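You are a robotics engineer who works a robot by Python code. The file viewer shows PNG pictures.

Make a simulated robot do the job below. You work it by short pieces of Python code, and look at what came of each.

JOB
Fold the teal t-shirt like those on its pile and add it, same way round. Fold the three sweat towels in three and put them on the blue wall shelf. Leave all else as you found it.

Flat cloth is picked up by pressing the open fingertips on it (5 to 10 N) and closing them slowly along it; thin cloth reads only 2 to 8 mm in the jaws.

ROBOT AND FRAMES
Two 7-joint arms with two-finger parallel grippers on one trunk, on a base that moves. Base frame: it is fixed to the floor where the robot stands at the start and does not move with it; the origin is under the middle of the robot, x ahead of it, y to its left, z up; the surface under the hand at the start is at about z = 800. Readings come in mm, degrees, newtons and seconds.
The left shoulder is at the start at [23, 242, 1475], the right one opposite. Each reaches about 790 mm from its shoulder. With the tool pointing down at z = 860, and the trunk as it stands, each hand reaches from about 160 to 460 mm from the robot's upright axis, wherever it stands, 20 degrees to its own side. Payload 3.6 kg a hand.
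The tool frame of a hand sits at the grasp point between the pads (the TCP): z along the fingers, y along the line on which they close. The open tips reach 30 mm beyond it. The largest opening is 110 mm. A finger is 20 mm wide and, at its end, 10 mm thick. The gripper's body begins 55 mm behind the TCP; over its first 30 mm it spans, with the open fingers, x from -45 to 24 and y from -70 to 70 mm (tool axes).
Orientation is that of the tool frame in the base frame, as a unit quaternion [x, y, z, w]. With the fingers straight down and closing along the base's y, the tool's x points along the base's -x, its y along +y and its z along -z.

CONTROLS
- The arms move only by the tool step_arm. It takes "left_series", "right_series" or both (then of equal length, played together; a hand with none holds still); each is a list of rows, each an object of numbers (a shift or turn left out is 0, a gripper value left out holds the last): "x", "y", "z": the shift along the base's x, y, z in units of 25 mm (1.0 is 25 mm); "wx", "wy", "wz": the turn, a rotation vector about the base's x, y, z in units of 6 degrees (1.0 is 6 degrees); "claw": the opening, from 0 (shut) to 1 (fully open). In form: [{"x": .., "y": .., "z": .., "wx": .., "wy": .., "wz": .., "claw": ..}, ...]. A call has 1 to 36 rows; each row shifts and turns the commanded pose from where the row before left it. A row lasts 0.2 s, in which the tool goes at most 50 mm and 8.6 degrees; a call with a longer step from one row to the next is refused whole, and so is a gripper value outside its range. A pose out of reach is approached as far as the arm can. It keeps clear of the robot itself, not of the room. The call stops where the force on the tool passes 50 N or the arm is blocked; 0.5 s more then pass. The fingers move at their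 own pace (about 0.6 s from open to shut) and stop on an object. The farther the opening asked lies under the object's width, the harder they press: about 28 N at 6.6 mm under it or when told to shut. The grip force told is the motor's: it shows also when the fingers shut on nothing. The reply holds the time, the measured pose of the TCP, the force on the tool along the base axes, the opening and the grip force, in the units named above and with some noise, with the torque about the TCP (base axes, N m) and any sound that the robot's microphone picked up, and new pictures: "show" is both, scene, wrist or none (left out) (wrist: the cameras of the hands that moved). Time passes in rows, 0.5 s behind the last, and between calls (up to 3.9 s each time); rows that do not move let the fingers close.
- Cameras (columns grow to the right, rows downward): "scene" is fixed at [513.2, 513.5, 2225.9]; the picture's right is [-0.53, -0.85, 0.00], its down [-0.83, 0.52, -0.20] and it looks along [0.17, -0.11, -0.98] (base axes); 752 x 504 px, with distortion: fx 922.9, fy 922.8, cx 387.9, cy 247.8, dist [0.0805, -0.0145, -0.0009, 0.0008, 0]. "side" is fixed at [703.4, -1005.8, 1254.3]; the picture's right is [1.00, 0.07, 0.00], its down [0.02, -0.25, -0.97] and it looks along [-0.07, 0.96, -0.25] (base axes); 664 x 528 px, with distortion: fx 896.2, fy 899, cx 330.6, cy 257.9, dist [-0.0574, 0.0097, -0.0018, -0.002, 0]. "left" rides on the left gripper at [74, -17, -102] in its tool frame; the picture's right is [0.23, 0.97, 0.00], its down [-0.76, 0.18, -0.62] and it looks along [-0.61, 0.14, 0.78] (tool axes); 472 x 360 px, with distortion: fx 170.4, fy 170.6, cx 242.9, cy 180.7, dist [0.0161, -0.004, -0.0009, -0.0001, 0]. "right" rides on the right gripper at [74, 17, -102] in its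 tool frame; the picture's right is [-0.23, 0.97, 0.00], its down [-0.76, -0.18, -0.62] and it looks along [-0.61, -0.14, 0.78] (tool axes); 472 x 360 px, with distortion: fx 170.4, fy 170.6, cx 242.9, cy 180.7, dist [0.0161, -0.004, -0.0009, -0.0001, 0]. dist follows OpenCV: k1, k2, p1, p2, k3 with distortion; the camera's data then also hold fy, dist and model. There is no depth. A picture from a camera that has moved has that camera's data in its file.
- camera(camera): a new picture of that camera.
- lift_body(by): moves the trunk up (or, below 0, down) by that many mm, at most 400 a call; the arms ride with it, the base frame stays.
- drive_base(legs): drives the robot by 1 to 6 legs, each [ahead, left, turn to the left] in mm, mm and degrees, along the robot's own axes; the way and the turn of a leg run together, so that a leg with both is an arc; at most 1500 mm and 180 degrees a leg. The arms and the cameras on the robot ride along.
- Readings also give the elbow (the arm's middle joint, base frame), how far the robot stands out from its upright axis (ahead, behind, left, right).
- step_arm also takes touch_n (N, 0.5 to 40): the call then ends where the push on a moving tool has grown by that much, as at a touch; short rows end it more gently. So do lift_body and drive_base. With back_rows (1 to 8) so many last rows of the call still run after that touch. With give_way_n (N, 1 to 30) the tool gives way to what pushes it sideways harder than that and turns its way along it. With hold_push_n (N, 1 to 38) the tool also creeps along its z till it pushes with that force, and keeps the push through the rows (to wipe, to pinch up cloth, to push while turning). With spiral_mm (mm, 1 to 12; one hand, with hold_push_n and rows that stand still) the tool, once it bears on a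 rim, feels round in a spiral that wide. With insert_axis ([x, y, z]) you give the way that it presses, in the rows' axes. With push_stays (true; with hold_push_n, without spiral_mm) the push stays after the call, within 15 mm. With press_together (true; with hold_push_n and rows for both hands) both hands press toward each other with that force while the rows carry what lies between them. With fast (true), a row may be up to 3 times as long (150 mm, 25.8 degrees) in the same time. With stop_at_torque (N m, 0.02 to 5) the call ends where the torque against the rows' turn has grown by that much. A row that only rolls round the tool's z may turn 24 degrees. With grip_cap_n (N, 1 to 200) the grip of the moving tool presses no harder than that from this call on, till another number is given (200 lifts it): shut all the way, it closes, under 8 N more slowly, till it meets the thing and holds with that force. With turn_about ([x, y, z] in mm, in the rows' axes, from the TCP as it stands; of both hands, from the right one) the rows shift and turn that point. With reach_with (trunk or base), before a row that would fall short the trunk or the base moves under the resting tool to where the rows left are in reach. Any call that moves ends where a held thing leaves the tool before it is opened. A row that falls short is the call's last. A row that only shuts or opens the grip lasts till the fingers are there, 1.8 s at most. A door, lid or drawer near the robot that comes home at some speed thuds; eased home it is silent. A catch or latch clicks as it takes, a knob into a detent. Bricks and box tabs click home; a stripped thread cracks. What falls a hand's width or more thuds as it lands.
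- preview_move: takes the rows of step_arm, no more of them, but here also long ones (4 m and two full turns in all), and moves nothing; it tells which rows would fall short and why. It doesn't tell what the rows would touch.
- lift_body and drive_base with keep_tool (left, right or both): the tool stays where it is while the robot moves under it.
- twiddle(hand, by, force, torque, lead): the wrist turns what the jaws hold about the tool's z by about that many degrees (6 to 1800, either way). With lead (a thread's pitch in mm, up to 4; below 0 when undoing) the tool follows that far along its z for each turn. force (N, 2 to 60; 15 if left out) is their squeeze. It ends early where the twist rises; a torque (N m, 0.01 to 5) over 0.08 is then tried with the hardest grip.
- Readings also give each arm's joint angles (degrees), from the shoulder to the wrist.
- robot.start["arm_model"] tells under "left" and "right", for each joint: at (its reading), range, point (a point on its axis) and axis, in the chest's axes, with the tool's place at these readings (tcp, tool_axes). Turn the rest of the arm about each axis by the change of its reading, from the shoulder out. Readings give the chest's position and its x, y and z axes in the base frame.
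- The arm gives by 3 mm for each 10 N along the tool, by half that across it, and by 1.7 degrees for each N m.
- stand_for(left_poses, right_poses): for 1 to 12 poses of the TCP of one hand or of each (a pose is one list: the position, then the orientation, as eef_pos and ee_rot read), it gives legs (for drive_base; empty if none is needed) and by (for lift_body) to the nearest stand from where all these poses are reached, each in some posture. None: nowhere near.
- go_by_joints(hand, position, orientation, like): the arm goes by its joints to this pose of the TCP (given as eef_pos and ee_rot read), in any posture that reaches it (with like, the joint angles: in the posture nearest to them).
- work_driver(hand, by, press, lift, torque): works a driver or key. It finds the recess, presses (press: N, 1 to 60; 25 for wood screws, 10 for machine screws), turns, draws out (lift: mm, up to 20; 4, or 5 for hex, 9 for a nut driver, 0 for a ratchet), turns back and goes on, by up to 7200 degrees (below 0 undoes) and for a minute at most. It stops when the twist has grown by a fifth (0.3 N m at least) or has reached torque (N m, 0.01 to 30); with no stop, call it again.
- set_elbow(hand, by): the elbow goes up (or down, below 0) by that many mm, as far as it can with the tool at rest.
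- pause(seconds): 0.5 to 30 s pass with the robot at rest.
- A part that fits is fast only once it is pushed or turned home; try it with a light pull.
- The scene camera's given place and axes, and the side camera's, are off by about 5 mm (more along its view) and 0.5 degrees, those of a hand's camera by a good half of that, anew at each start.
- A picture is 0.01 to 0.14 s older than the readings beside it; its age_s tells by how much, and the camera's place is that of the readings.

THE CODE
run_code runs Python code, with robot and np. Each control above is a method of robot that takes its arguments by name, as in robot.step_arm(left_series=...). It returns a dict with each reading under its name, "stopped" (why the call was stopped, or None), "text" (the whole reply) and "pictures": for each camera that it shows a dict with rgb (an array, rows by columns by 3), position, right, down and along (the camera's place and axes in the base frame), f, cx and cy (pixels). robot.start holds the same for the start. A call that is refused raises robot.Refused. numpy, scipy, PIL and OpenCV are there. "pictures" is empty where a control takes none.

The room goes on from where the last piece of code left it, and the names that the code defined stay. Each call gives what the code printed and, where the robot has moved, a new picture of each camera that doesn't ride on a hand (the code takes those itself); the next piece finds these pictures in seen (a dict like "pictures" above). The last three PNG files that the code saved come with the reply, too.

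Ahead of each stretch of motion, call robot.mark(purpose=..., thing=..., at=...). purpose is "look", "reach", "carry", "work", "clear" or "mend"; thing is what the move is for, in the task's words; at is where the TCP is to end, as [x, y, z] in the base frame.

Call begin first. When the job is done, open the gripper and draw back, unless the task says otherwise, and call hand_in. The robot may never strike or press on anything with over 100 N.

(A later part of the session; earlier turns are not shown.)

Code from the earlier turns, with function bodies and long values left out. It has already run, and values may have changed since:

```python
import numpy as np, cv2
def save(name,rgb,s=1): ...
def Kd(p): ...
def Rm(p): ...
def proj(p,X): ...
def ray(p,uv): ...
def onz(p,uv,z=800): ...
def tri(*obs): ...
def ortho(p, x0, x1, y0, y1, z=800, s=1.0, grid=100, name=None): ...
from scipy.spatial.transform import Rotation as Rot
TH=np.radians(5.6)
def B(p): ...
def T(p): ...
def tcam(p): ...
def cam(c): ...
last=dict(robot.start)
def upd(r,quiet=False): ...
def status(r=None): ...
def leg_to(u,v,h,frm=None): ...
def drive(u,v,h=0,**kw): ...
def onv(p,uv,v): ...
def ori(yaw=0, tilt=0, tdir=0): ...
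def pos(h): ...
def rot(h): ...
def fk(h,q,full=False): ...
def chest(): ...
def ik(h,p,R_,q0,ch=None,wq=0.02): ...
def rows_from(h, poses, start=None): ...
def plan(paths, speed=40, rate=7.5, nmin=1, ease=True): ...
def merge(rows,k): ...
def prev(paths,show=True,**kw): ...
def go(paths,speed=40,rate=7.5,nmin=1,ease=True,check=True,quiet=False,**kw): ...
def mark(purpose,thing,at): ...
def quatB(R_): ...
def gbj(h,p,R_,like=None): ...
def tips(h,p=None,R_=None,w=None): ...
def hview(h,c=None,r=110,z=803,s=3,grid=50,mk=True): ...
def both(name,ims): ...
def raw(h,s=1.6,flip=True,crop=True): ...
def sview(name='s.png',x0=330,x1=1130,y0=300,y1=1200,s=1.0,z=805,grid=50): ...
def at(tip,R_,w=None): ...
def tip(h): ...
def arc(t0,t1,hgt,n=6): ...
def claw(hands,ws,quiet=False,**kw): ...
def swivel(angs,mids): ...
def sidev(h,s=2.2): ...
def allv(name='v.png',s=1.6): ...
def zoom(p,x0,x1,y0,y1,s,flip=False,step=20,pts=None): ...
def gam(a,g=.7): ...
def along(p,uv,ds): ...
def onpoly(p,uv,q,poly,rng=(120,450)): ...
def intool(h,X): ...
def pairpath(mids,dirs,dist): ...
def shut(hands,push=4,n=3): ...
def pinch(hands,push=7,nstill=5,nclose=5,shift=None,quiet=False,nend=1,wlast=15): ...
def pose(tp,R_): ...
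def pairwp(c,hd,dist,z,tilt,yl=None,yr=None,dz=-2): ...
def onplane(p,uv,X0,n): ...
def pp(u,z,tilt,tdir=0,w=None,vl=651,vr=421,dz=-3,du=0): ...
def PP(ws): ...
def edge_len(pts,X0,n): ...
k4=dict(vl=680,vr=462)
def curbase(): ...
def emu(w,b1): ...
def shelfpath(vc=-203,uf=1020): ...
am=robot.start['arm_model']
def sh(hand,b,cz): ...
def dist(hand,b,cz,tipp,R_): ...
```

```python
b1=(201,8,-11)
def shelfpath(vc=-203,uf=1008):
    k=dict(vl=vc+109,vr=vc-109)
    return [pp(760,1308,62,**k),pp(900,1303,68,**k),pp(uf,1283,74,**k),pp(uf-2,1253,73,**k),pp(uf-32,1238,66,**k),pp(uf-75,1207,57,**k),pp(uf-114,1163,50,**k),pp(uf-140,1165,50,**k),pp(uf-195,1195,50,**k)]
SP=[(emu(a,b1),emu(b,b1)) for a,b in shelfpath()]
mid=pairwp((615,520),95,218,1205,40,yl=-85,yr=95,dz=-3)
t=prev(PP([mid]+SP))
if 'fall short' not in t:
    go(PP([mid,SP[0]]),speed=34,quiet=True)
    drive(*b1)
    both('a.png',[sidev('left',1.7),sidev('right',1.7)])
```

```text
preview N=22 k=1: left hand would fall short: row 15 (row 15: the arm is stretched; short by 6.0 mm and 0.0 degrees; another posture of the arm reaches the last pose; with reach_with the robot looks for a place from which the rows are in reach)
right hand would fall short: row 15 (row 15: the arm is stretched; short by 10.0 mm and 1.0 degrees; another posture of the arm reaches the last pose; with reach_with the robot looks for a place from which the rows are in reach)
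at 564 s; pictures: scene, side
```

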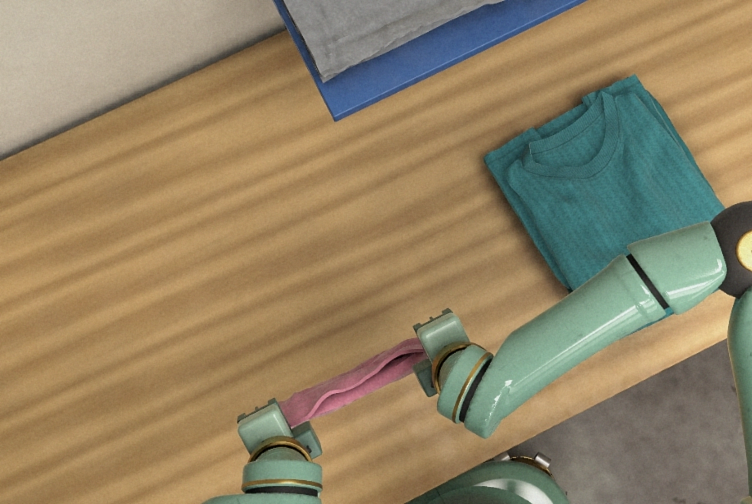

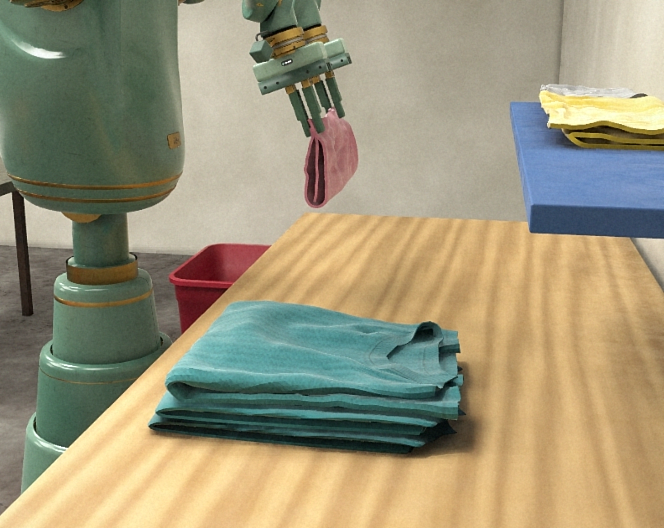

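```python
def shelfpath(vc=-203,uf=1000,tl=74):
    k=dict(vl=vc+109,vr=vc-109)
    return [pp(760,1308,62,**k),pp(900,1303,(62+tl)/2,**k),pp(uf,1283,tl,**k),pp(uf-2,1253,tl-1,**k),pp(uf-32,1238,66,**k),pp(uf-75,1207,57,**k),pp(uf-114,1163,50,**k),pp(uf-140,1165,50,**k),pp(uf-195,1195,50,**k)]
for uf,tl,b in [(1000,74,(201,6,-10.5)),(995,74,(201,6,-10.5)),(1000,82,(201,6,-10.5)),(1005,82,(201,6,-10.5)),(990,70,(201,6,-10.5))]:
    SP=[(emu(a,b),emu(c,b)) for a,c in shelfpath(uf=uf,tl=tl)]
    t=prev(PP([mid]+SP),show=False,speed=26); print(uf,tl,[l[:110] for l in t.split('\n')])
```

```text
1000 74 ['every row is in reach']
995 74 ['every row is in reach']
1000 82 ['every row is in reach']
1005 82 ['every row is in reach']
990 70 ['every row is in reach']
at 564 s; pictures: scene, side
```

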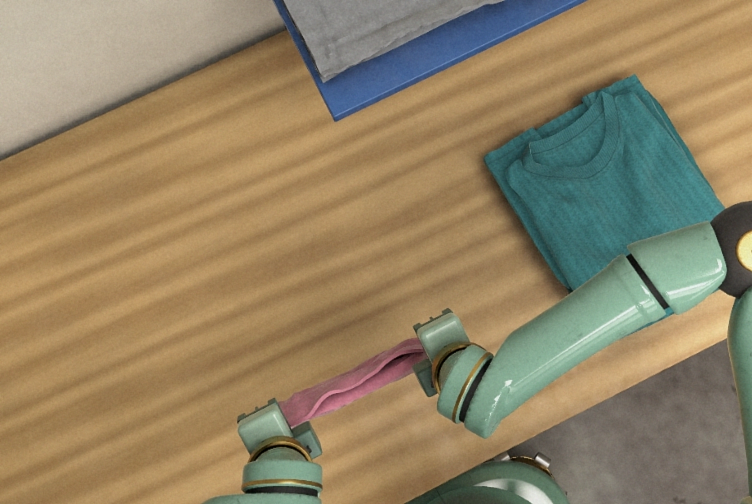

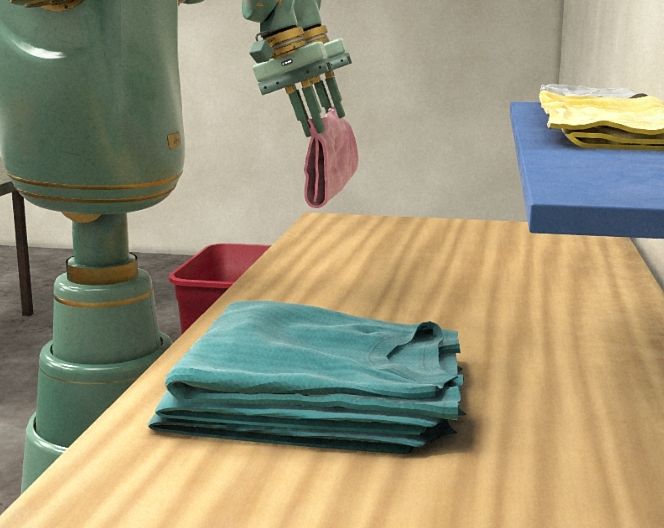

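```python
b1=(201,6,-10.5)
SP=[(emu(a,b1),emu(c,b1)) for a,c in shelfpath()]
go(PP([mid,SP[0]]),speed=32,quiet=True)
drive(*b1)
both('a.png',[sidev('left',1.7),sidev('right',1.7)])
```

```text
t=570.9 stop=None 
 left: p=[ 724.8  -93.6 1323. ] z=[ 0.88 -0.   -0.47] y=[ 0.47 -0.01  0.88] F=[-0.7 -0.3  1.5] w=7.0 g=11.1 elb=[ 552.  192. 1477.] q=[122, 6, -107, 97, 89, -104, 48]
 right: p=[ 723.1 -310.4 1318.6] z=[ 0.88 -0.   -0.47] y=[-0.47  0.01 -0.88] F=[ 0.2 -0.7 -2. ] w=7.6 g=9.9 elb=[ 339. -499. 1384.] q=[108, 52, -95, 111, 67, -65, -9]
 base u,v,h=194,14,-11.4 chest=[ 212.    6. 1331.] cz=[ 0.05 -0.01  1.  ] travel=[-444.0, 319.0] out=[620.0, 300.0, 310.0, 540.0]
at 571 s; pictures: scene, side, a.png
```

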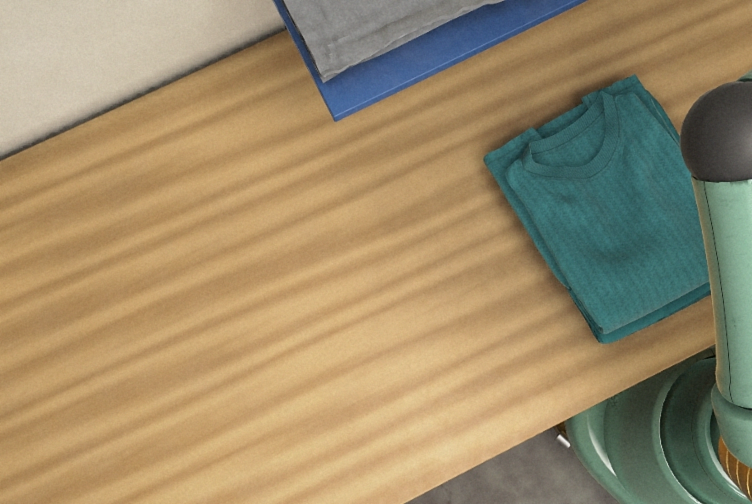

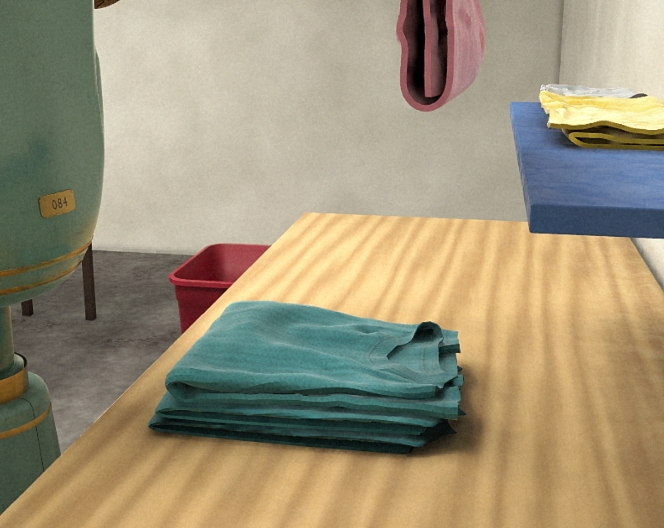

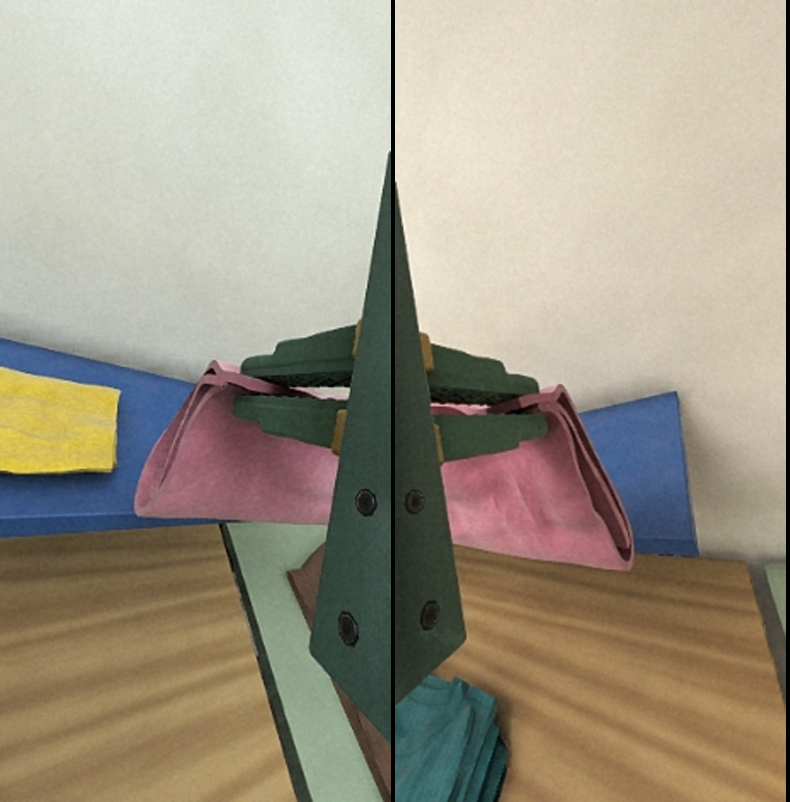

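```python
pl=cam('left'); pr=cam('right'); ps=cam('side')
both('a.png',[ortho(pl,800,1160,-250,100,z=1160,s=2,grid=50),ortho(pr,800,1160,-450,-150,z=1140,s=2,grid=50)])
print(onv(ps,(424,111),-335),tip('right'))
for uf,tl in [(1000,74),(995,74),(990,74),(1000,82),(995,80)]:
    t=prev(PP(shelfpath(uf=uf,tl=tl)[1:]),show=False,speed=22); print(uf,tl,[l[:110] for l in t.split('\n')])
```

```text
[ 757. -335. 1198.] [ 749.6883218  -310.55447274 1304.62506272]
1000 74 ['left hand would fall short: row 12 (row 12: the arm is stretched; short by 9.0 mm and 1.0 degrees; another pos', 'right hand would fall short: row 11, 12 (row 11: the arm is stretched; short by 4.0 mm and 0.0 degrees; anothe']
995 74 ['right hand would fall short: row 12 (row 12: the arm is stretched; short by 5.0 mm and 1.0 degrees; another po']
990 74 ['every row is in reach']
1000 82 ['every row is in reach']
995 80 ['every row is in reach']
at 572 s; pictures: scene, side, a.png
```

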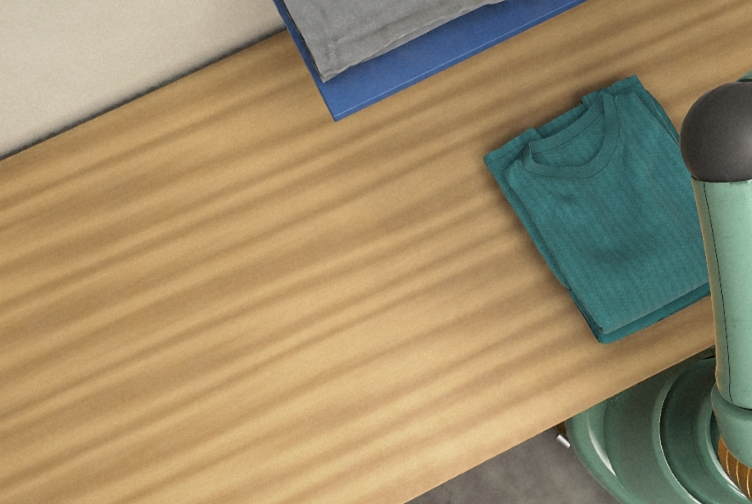

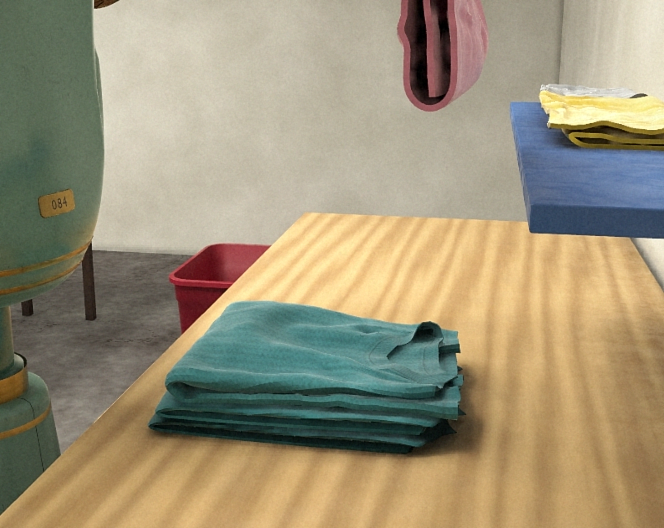

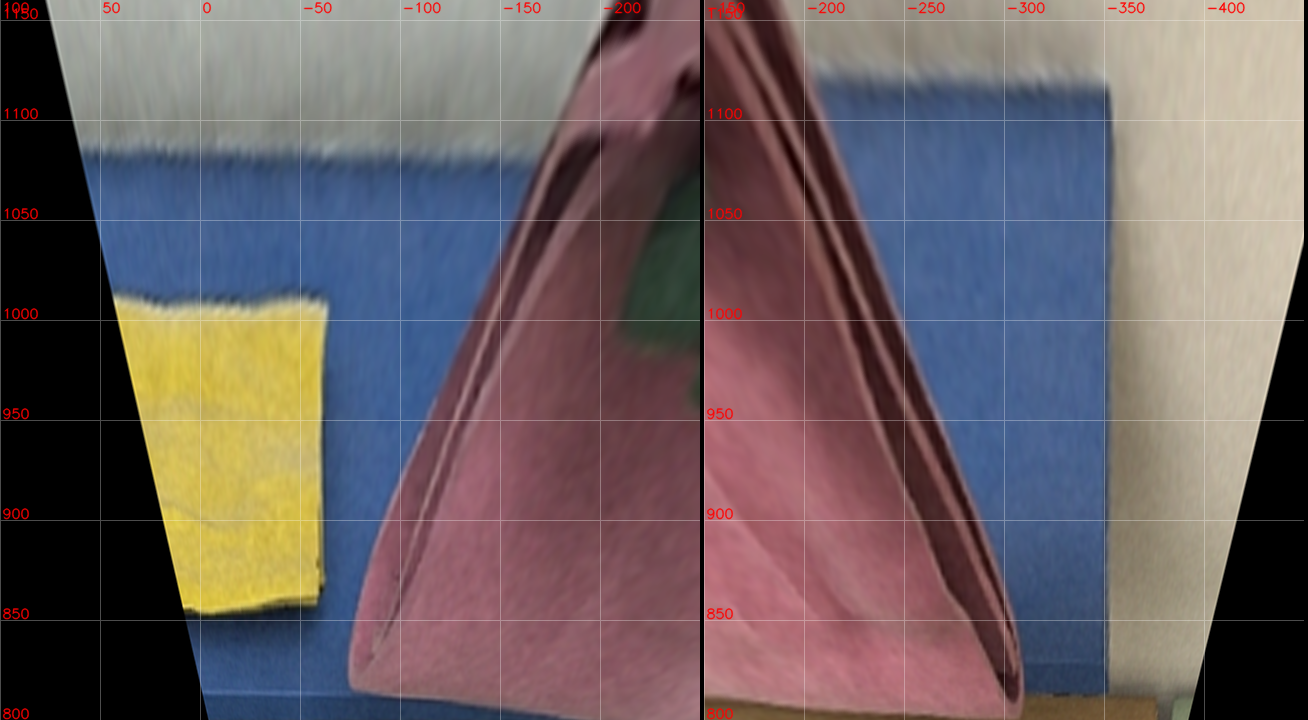

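```python
k5=dict(vl=-98,vr=-316)
mark('carry','folded pink towel',(858,-207,1180))
go(PP([pp(890,1300,71,**k5),pp(996,1268,80,**k5)]),speed=22)
pl=cam('left'); pr=cam('right')
both('a.png',[sidev('left',1.9),sidev('right',1.9)])
both('b.png',[ortho(pl,830,1130,-220,60,z=1155,s=2.2,grid=50),ortho(pr,830,1130,-420,-160,z=1150,s=2.2,grid=50)])
```

```text
t=576.5 stop=None 
 left: p=[ 966.7  -95.9 1273.7] z=[ 0.99 -0.   -0.17] y=[ 0.17 -0.    0.99] F=[-1.1  0.4  0.7] w=6.8 g=11.6 elb=[ 543.   73. 1323.] q=[94, -16, -117, 15, 47, -47, 10]
 right: p=[ 967.2 -312.9 1270. ] z=[ 0.98 -0.   -0.18] y=[-0.18 -0.   -0.98] F=[ 0.2 -0.5 -1.8] w=7.3 g=9.5 elb=[ 491. -285. 1309.] q=[86, 3, -56, 17, 60, -14, -88]
 base u,v,h=194,14,-11.4 chest=[ 212.    8. 1332.] cz=[ 0.05 -0.01  1.  ] travel=[-444.0, 319.0] out=[860.0, 300.0, 310.0, 310.0]
at 577 s; pictures: scene, side, a.png, b.png
```

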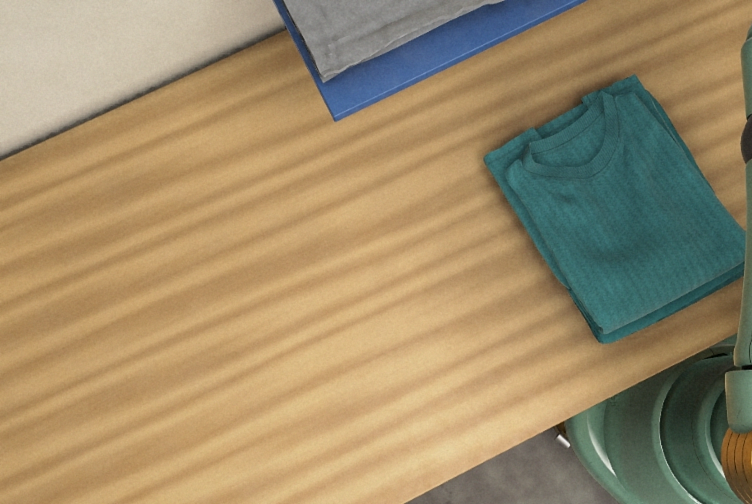

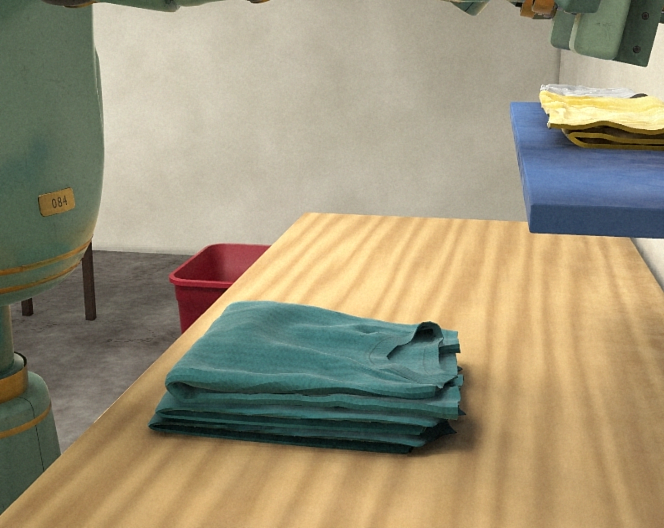

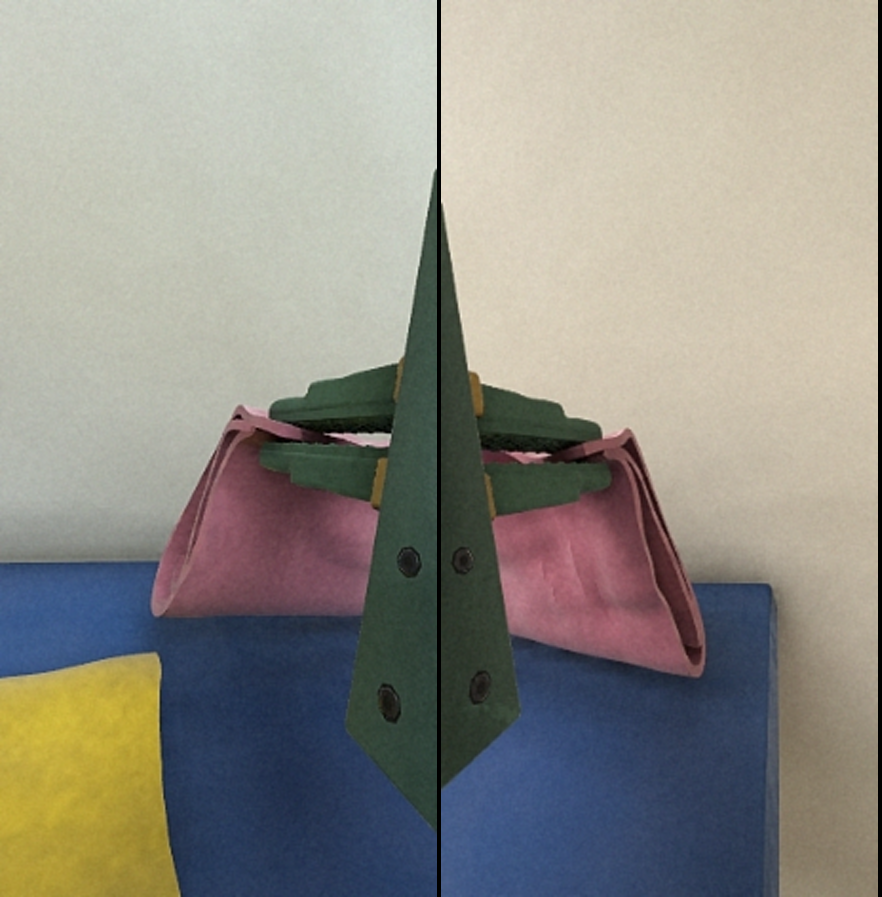

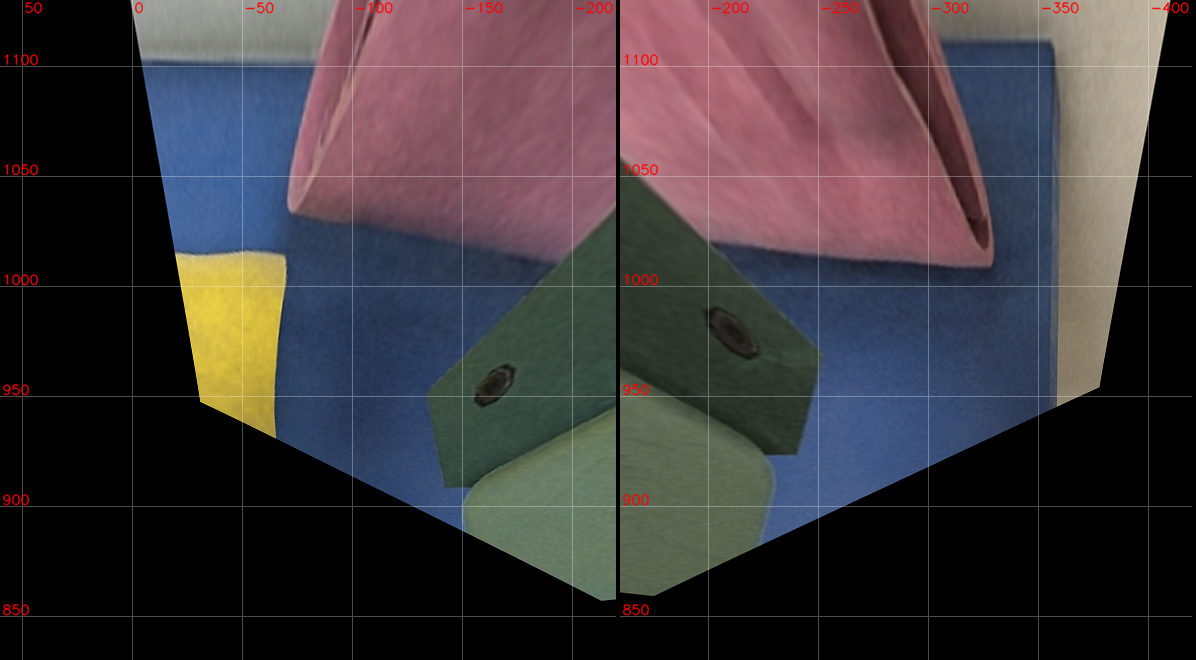

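```python
k5=dict(vl=-104,vr=-322)
go(PP([pp(994,1245,79,**k5),pp(968,1233,70,**k5),pp(928,1205,58,**k5),pp(888,1163,50,**k5)]),speed=15,rate=5)
pl=cam('left'); pr=cam('right')
both('a.png',[sidev('left',1.9),sidev('right',1.9)])
both('b.png',[ortho(pl,800,1100,-220,60,z=1155,s=2.2,grid=50),ortho(pr,800,1100,-420,-160,z=1150,s=2.2,grid=50)])
save('z.png',zoom(cam('side'),470,664,60,250,4.5,False,20))
```

```text
Traceback (most recent call last):
  File "code180", line 2, in <module>
    go(PP([pp(994,1245,79,**k5),pp(968,1233,70,**k5),pp(928,1205,58,**k5),pp(888,1163,50,**k5)]),speed=15,rate=5)
    ~~^^^^^^^^^^^^^^^^^^^^^^^^^^^^^^^^^^^^^^^^^^^^^^^^^^^^^^^^^^^^^^^^^^^^^^^^^^^^^^^^^^^^^^^^^^^^^^^^^^^^^^^^^^^
  File "code7", line 82, in go
    if 'fall short' in t: raise RuntimeError('NOT MOVED: '+t[:900])
                          ^^^^^^^^^^^^^^^^^^^^^^^^^^^^^^^^^^^^^^^^^
RuntimeError: NOT MOVED: left hand would fall short: row 2 (row 2: joint 3 at its end (1 is at the shoulder); short by 14.0 mm and 1.0 degrees; another posture of the arm reaches the last pose; with reach_with the robot looks for a place from which the rows are in reach)
at 577 s; pictures: scene, side
```

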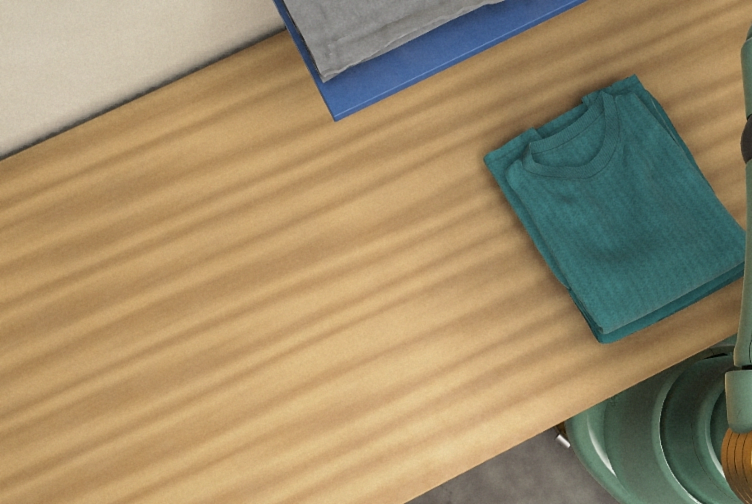

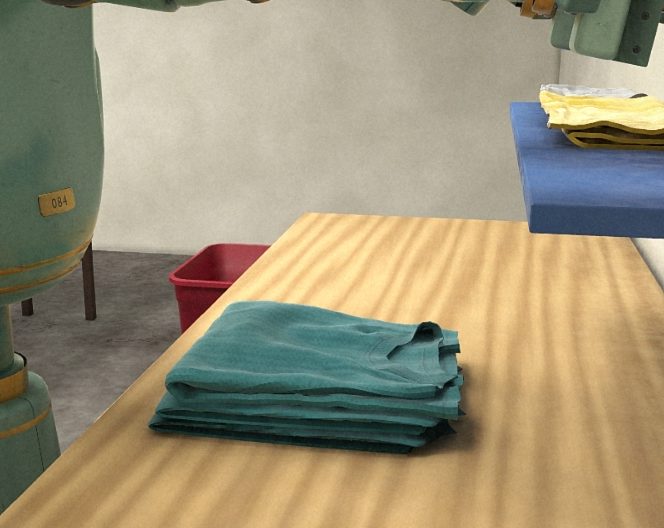

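```python
for u0,vl in [(990,-103),(987,-103),(984,-103),(990,-101)]:
    k5=dict(vl=vl,vr=vl-218)
    P=PP([pp(u0,1245,79,**k5),pp(u0-26,1233,70,**k5),pp(u0-64,1205,58,**k5),pp(886,1163,50,**k5)])
    t=prev(P,show=False,speed=15,rate=5); print(u0,vl,[l[:150] for l in t.split('\n')])
```

```text
990 -103 ['every row is in reach']
987 -103 ['every row is in reach']
984 -103 ['every row is in reach']
990 -101 ['every row is in reach']
at 577 s; pictures: scene, side
```

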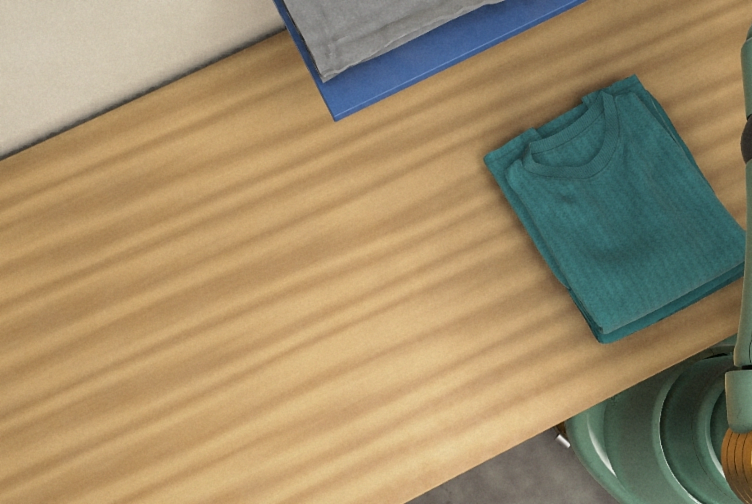

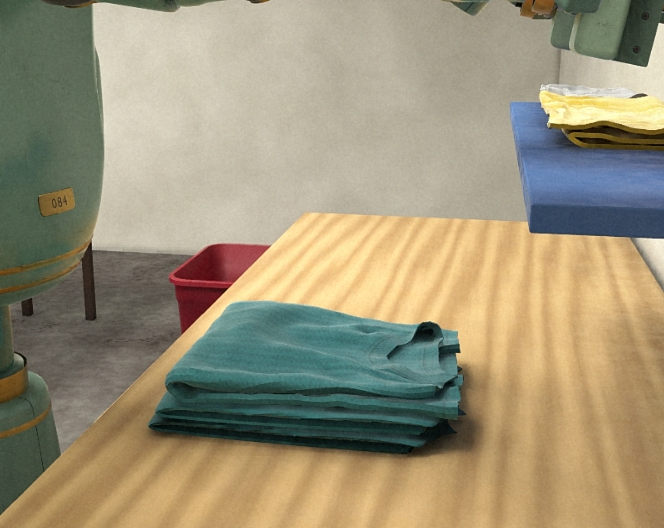

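```python
k5=dict(vl=-103,vr=-321); u0=989
go(PP([pp(u0,1245,79,**k5),pp(u0-26,1233,70,**k5),pp(u0-64,1205,58,**k5),pp(886,1163,50,**k5)]),speed=15,rate=5)
pl=cam('left'); pr=cam('right')
both('a.png',[sidev('left',1.9),sidev('right',1.9)])
both('b.png',[ortho(pl,800,1100,-220,60,z=1155,s=2.2,grid=50),ortho(pr,800,1100,-420,-160,z=1150,s=2.2,grid=50)])
save('z.png',zoom(cam('side'),470,664,60,250,4.5,False,20))
```

```text
t=580.3 stop=None 
 left: p=[ 863.1 -103.4 1182.2] z=[ 0.76 -0.   -0.65] y=[ 0.65 -0.    0.76] F=[-0.1  0.3  1.1] w=6.8 g=10.2 elb=[ 578.  146. 1351.] q=[98, -1, -106, 56, 75, -77, 14]
 right: p=[ 863.4 -322.5 1180.3] z=[ 0.77  0.01 -0.64] y=[-0.64 -0.   -0.77] F=[ 0.4 -0.4 -1.1] w=7.3 g=9.2 elb=[ 441. -389. 1245.] q=[73, 23, -54, 63, 62, -67, -51]
 base u,v,h=194,14,-11.4 chest=[ 213.    8. 1332.] cz=[ 0.05 -0.01  1.  ] travel=[-444.0, 319.0] out=[760.0, 300.0, 300.0, 420.0]
at 580 s; pictures: scene, side, a.png, b.png, z.png
```

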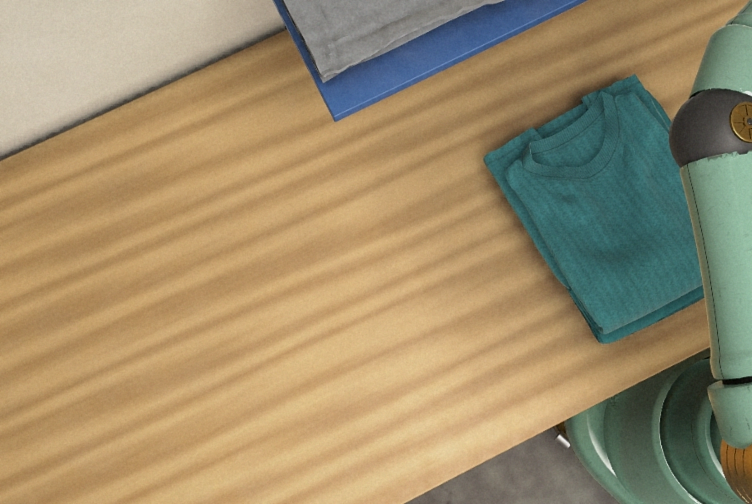

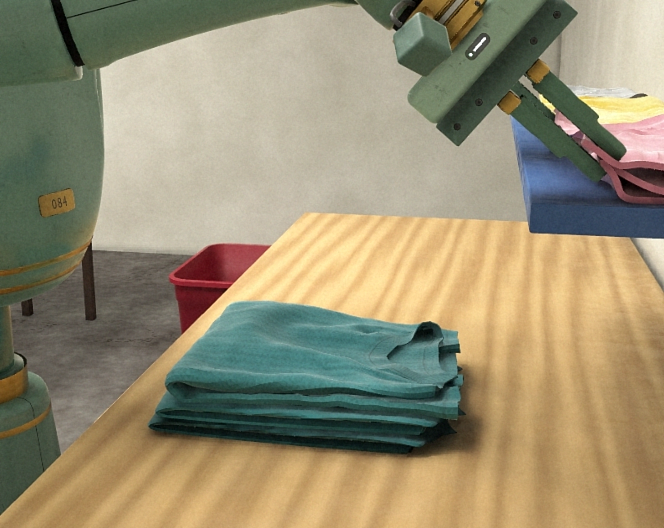

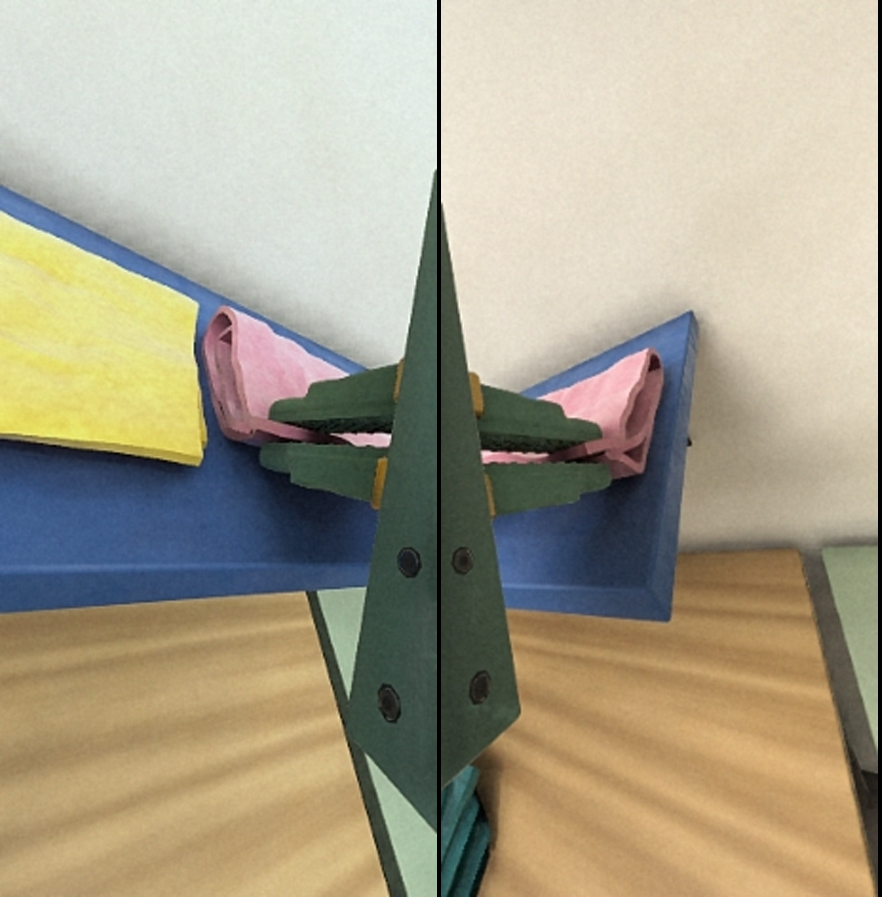

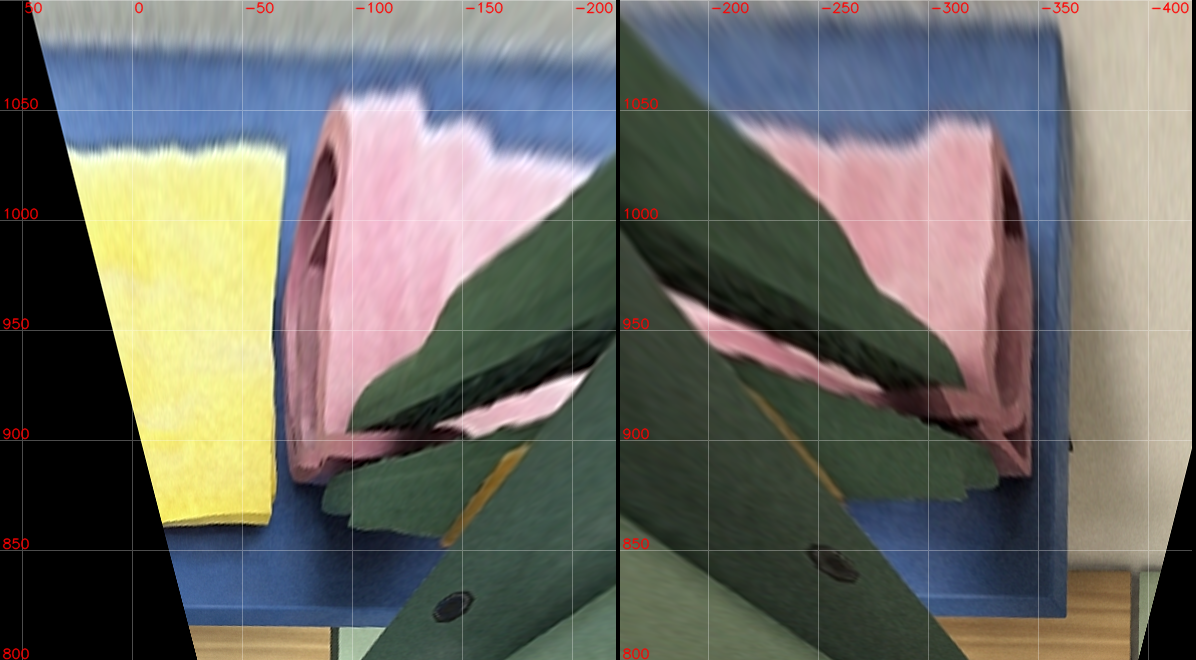

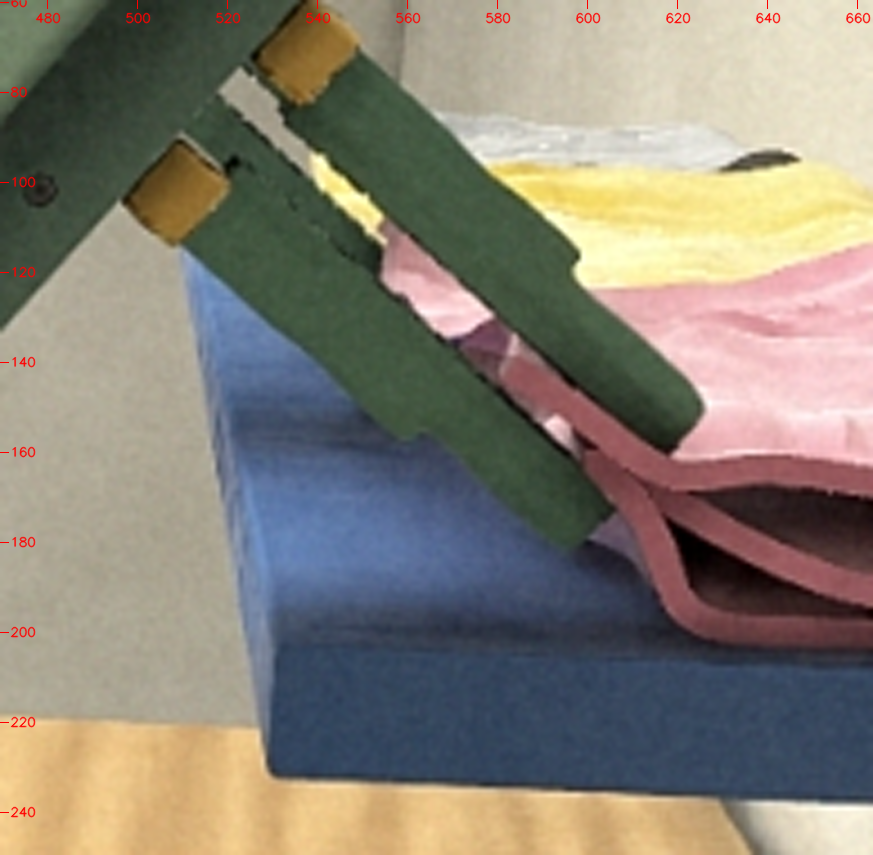

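```python
mark('clear','folded pink towel',(745,-212,1235))
go(PP([pp(883,1160,50,0,14,**k5),pp(879,1161,50,0,22,**k5)]),speed=3,nmin=3,ease=False,quiet=True)
go(PP([pp(858,1166,50,0,22,**k5),pp(812,1192,52,0,30,**k5),pp(770,1225,56,0,40,**k5)]),speed=18)
pl=cam('left'); pr=cam('right')
both('a.png',[sidev('left',1.9),sidev('right',1.9)])
both('b.png',[ortho(pl,800,1100,-260,200,z=1155,s=2,grid=50),ortho(pr,800,1100,-420,-160,z=1155,s=2,grid=50)])
save('z.png',zoom(cam('side'),470,664,60,250,4.5,False,20))
```

```text
t=583.8 stop=None 
 left: p=[ 745.3 -102.6 1242.4] z=[ 0.83 -0.   -0.56] y=[0.56 0.   0.83] F=[-0.4  0.5  1.1] w=38.6 g=0.1 elb=[ 573.  178. 1423.] q=[112, 4, -109, 91, 83, -100, 46]
 right: p=[ 745.2 -321.5 1238.4] z=[ 0.83 -0.   -0.56] y=[-0.56  0.   -0.83] F=[ 0.4 -0.6 -1.2] w=38.3 g=0.0 elb=[ 364. -470. 1235.] q=[66, 43, -50, 105, 64, -82, -28]
 base u,v,h=194,14,-11.4 chest=[ 213.    8. 1330.] cz=[ 0.05 -0.01  1.  ] travel=[-444.0, 319.0] out=[650.0, 300.0, 310.0, 520.0]
at 584 s; pictures: scene, side, a.png, b.png, z.png
```

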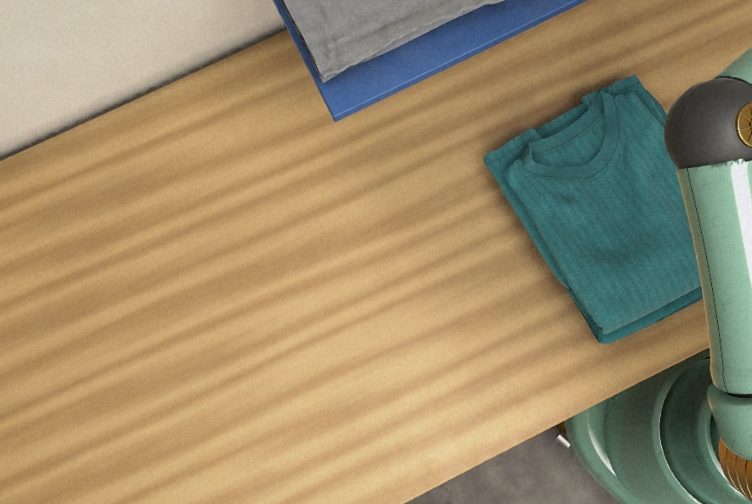

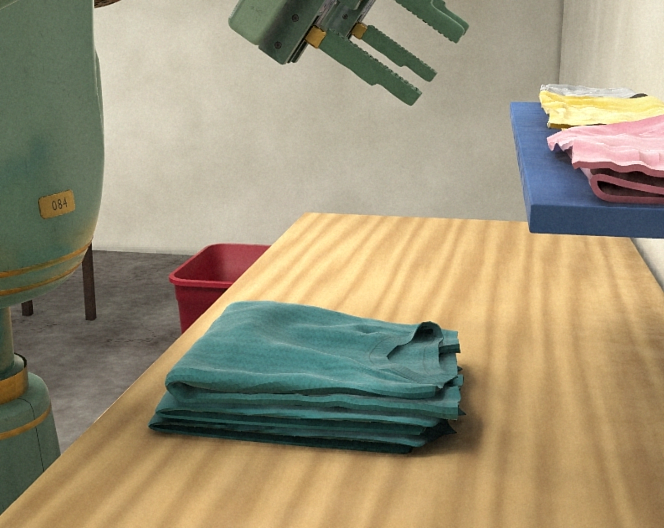

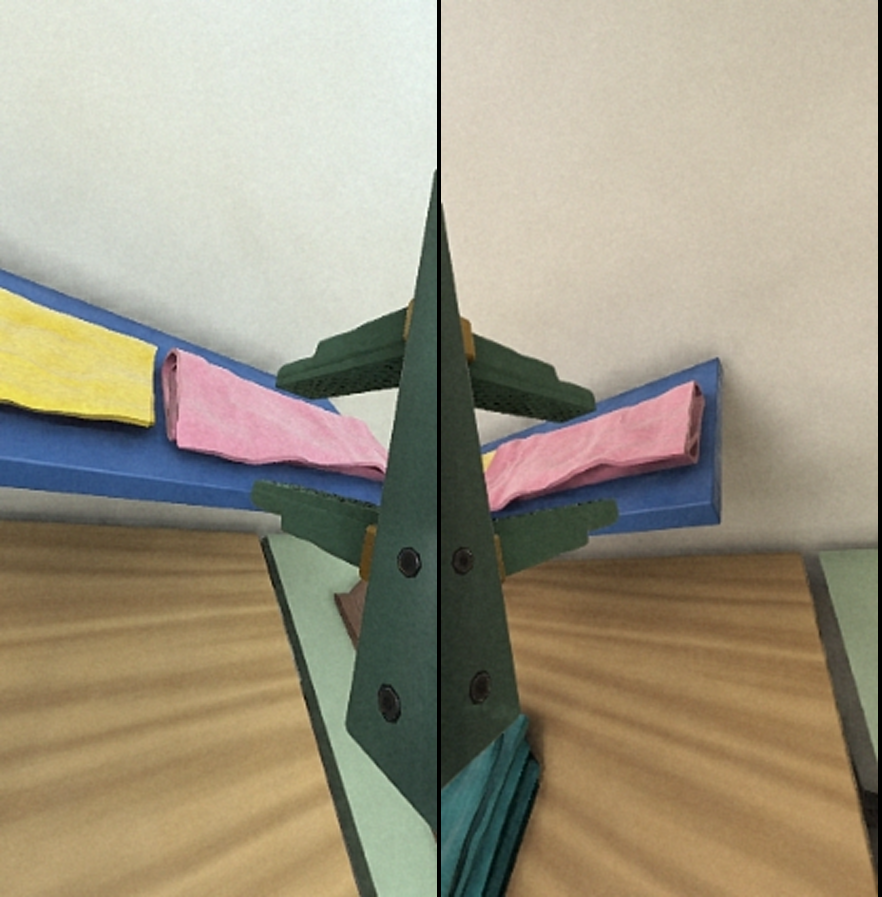

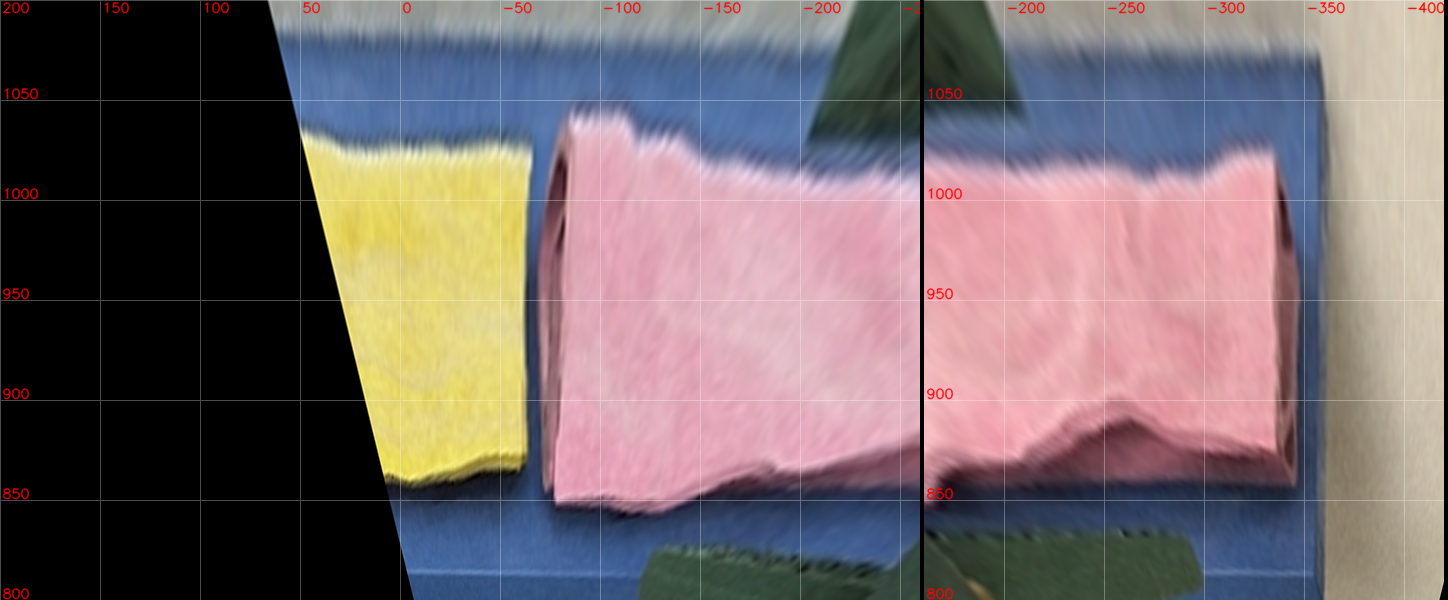

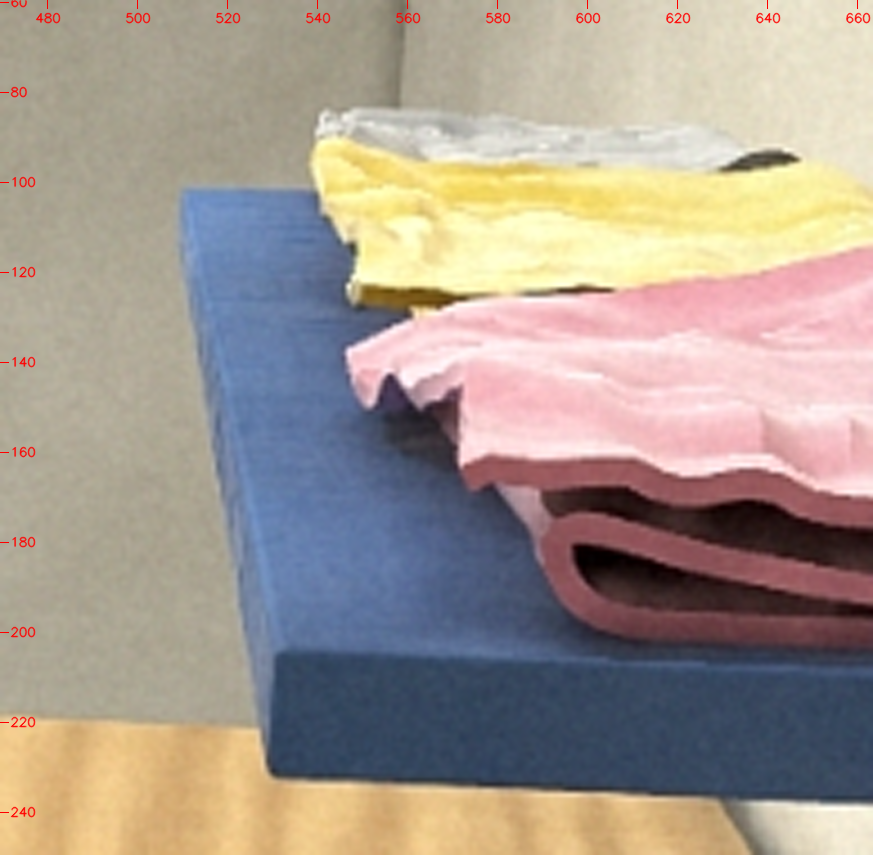

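```python
mark('clear','hands away from shelf and towels',(640,-190,1270))
go(PP([pp(665,1255,54,0,100,vl=-60,vr=-320)]),speed=26)
pl=cam('left'); pr=cam('right')
both('a.png',[np.ascontiguousarray(np.rot90(cv2.resize(pl['rgb'],None,fx=1.8,fy=1.8,interpolation=cv2.INTER_CUBIC),1)),np.ascontiguousarray(np.rot90(cv2.resize(pr['rgb'],None,fx=1.8,fy=1.8,interpolation=cv2.INTER_CUBIC),-1))])
sview('s.png',330,1130,-250,600,s=1.1,z=870)
```

```text
t=585.5 stop=None 
 left: p=[ 640.6  -60.  1272.3] z=[ 0.81  0.01 -0.58] y=[0.58 0.   0.81] F=[-0.3  0.4  0.8] w=99.9 g=0.1 elb=[ 547.  201. 1488.] q=[125, 8, -108, 115, 101, -110, 66]
 right: p=[ 640.  -320.6 1269.5] z=[ 0.81  0.   -0.59] y=[-0.59  0.   -0.81] F=[ 0.6 -0.5 -0.9] w=100.2 g=0.1 elb=[ 305. -514. 1263.] q=[66, 57, -47, 127, 77, -94, -14]
 base u,v,h=194,14,-11.4 chest=[ 212.    8. 1330.] cz=[ 0.05 -0.01  1.  ] travel=[-444.0, 319.0] out=[560.0, 300.0, 320.0, 570.0]
at 585 s; pictures: scene, side, a.png, s.png
```

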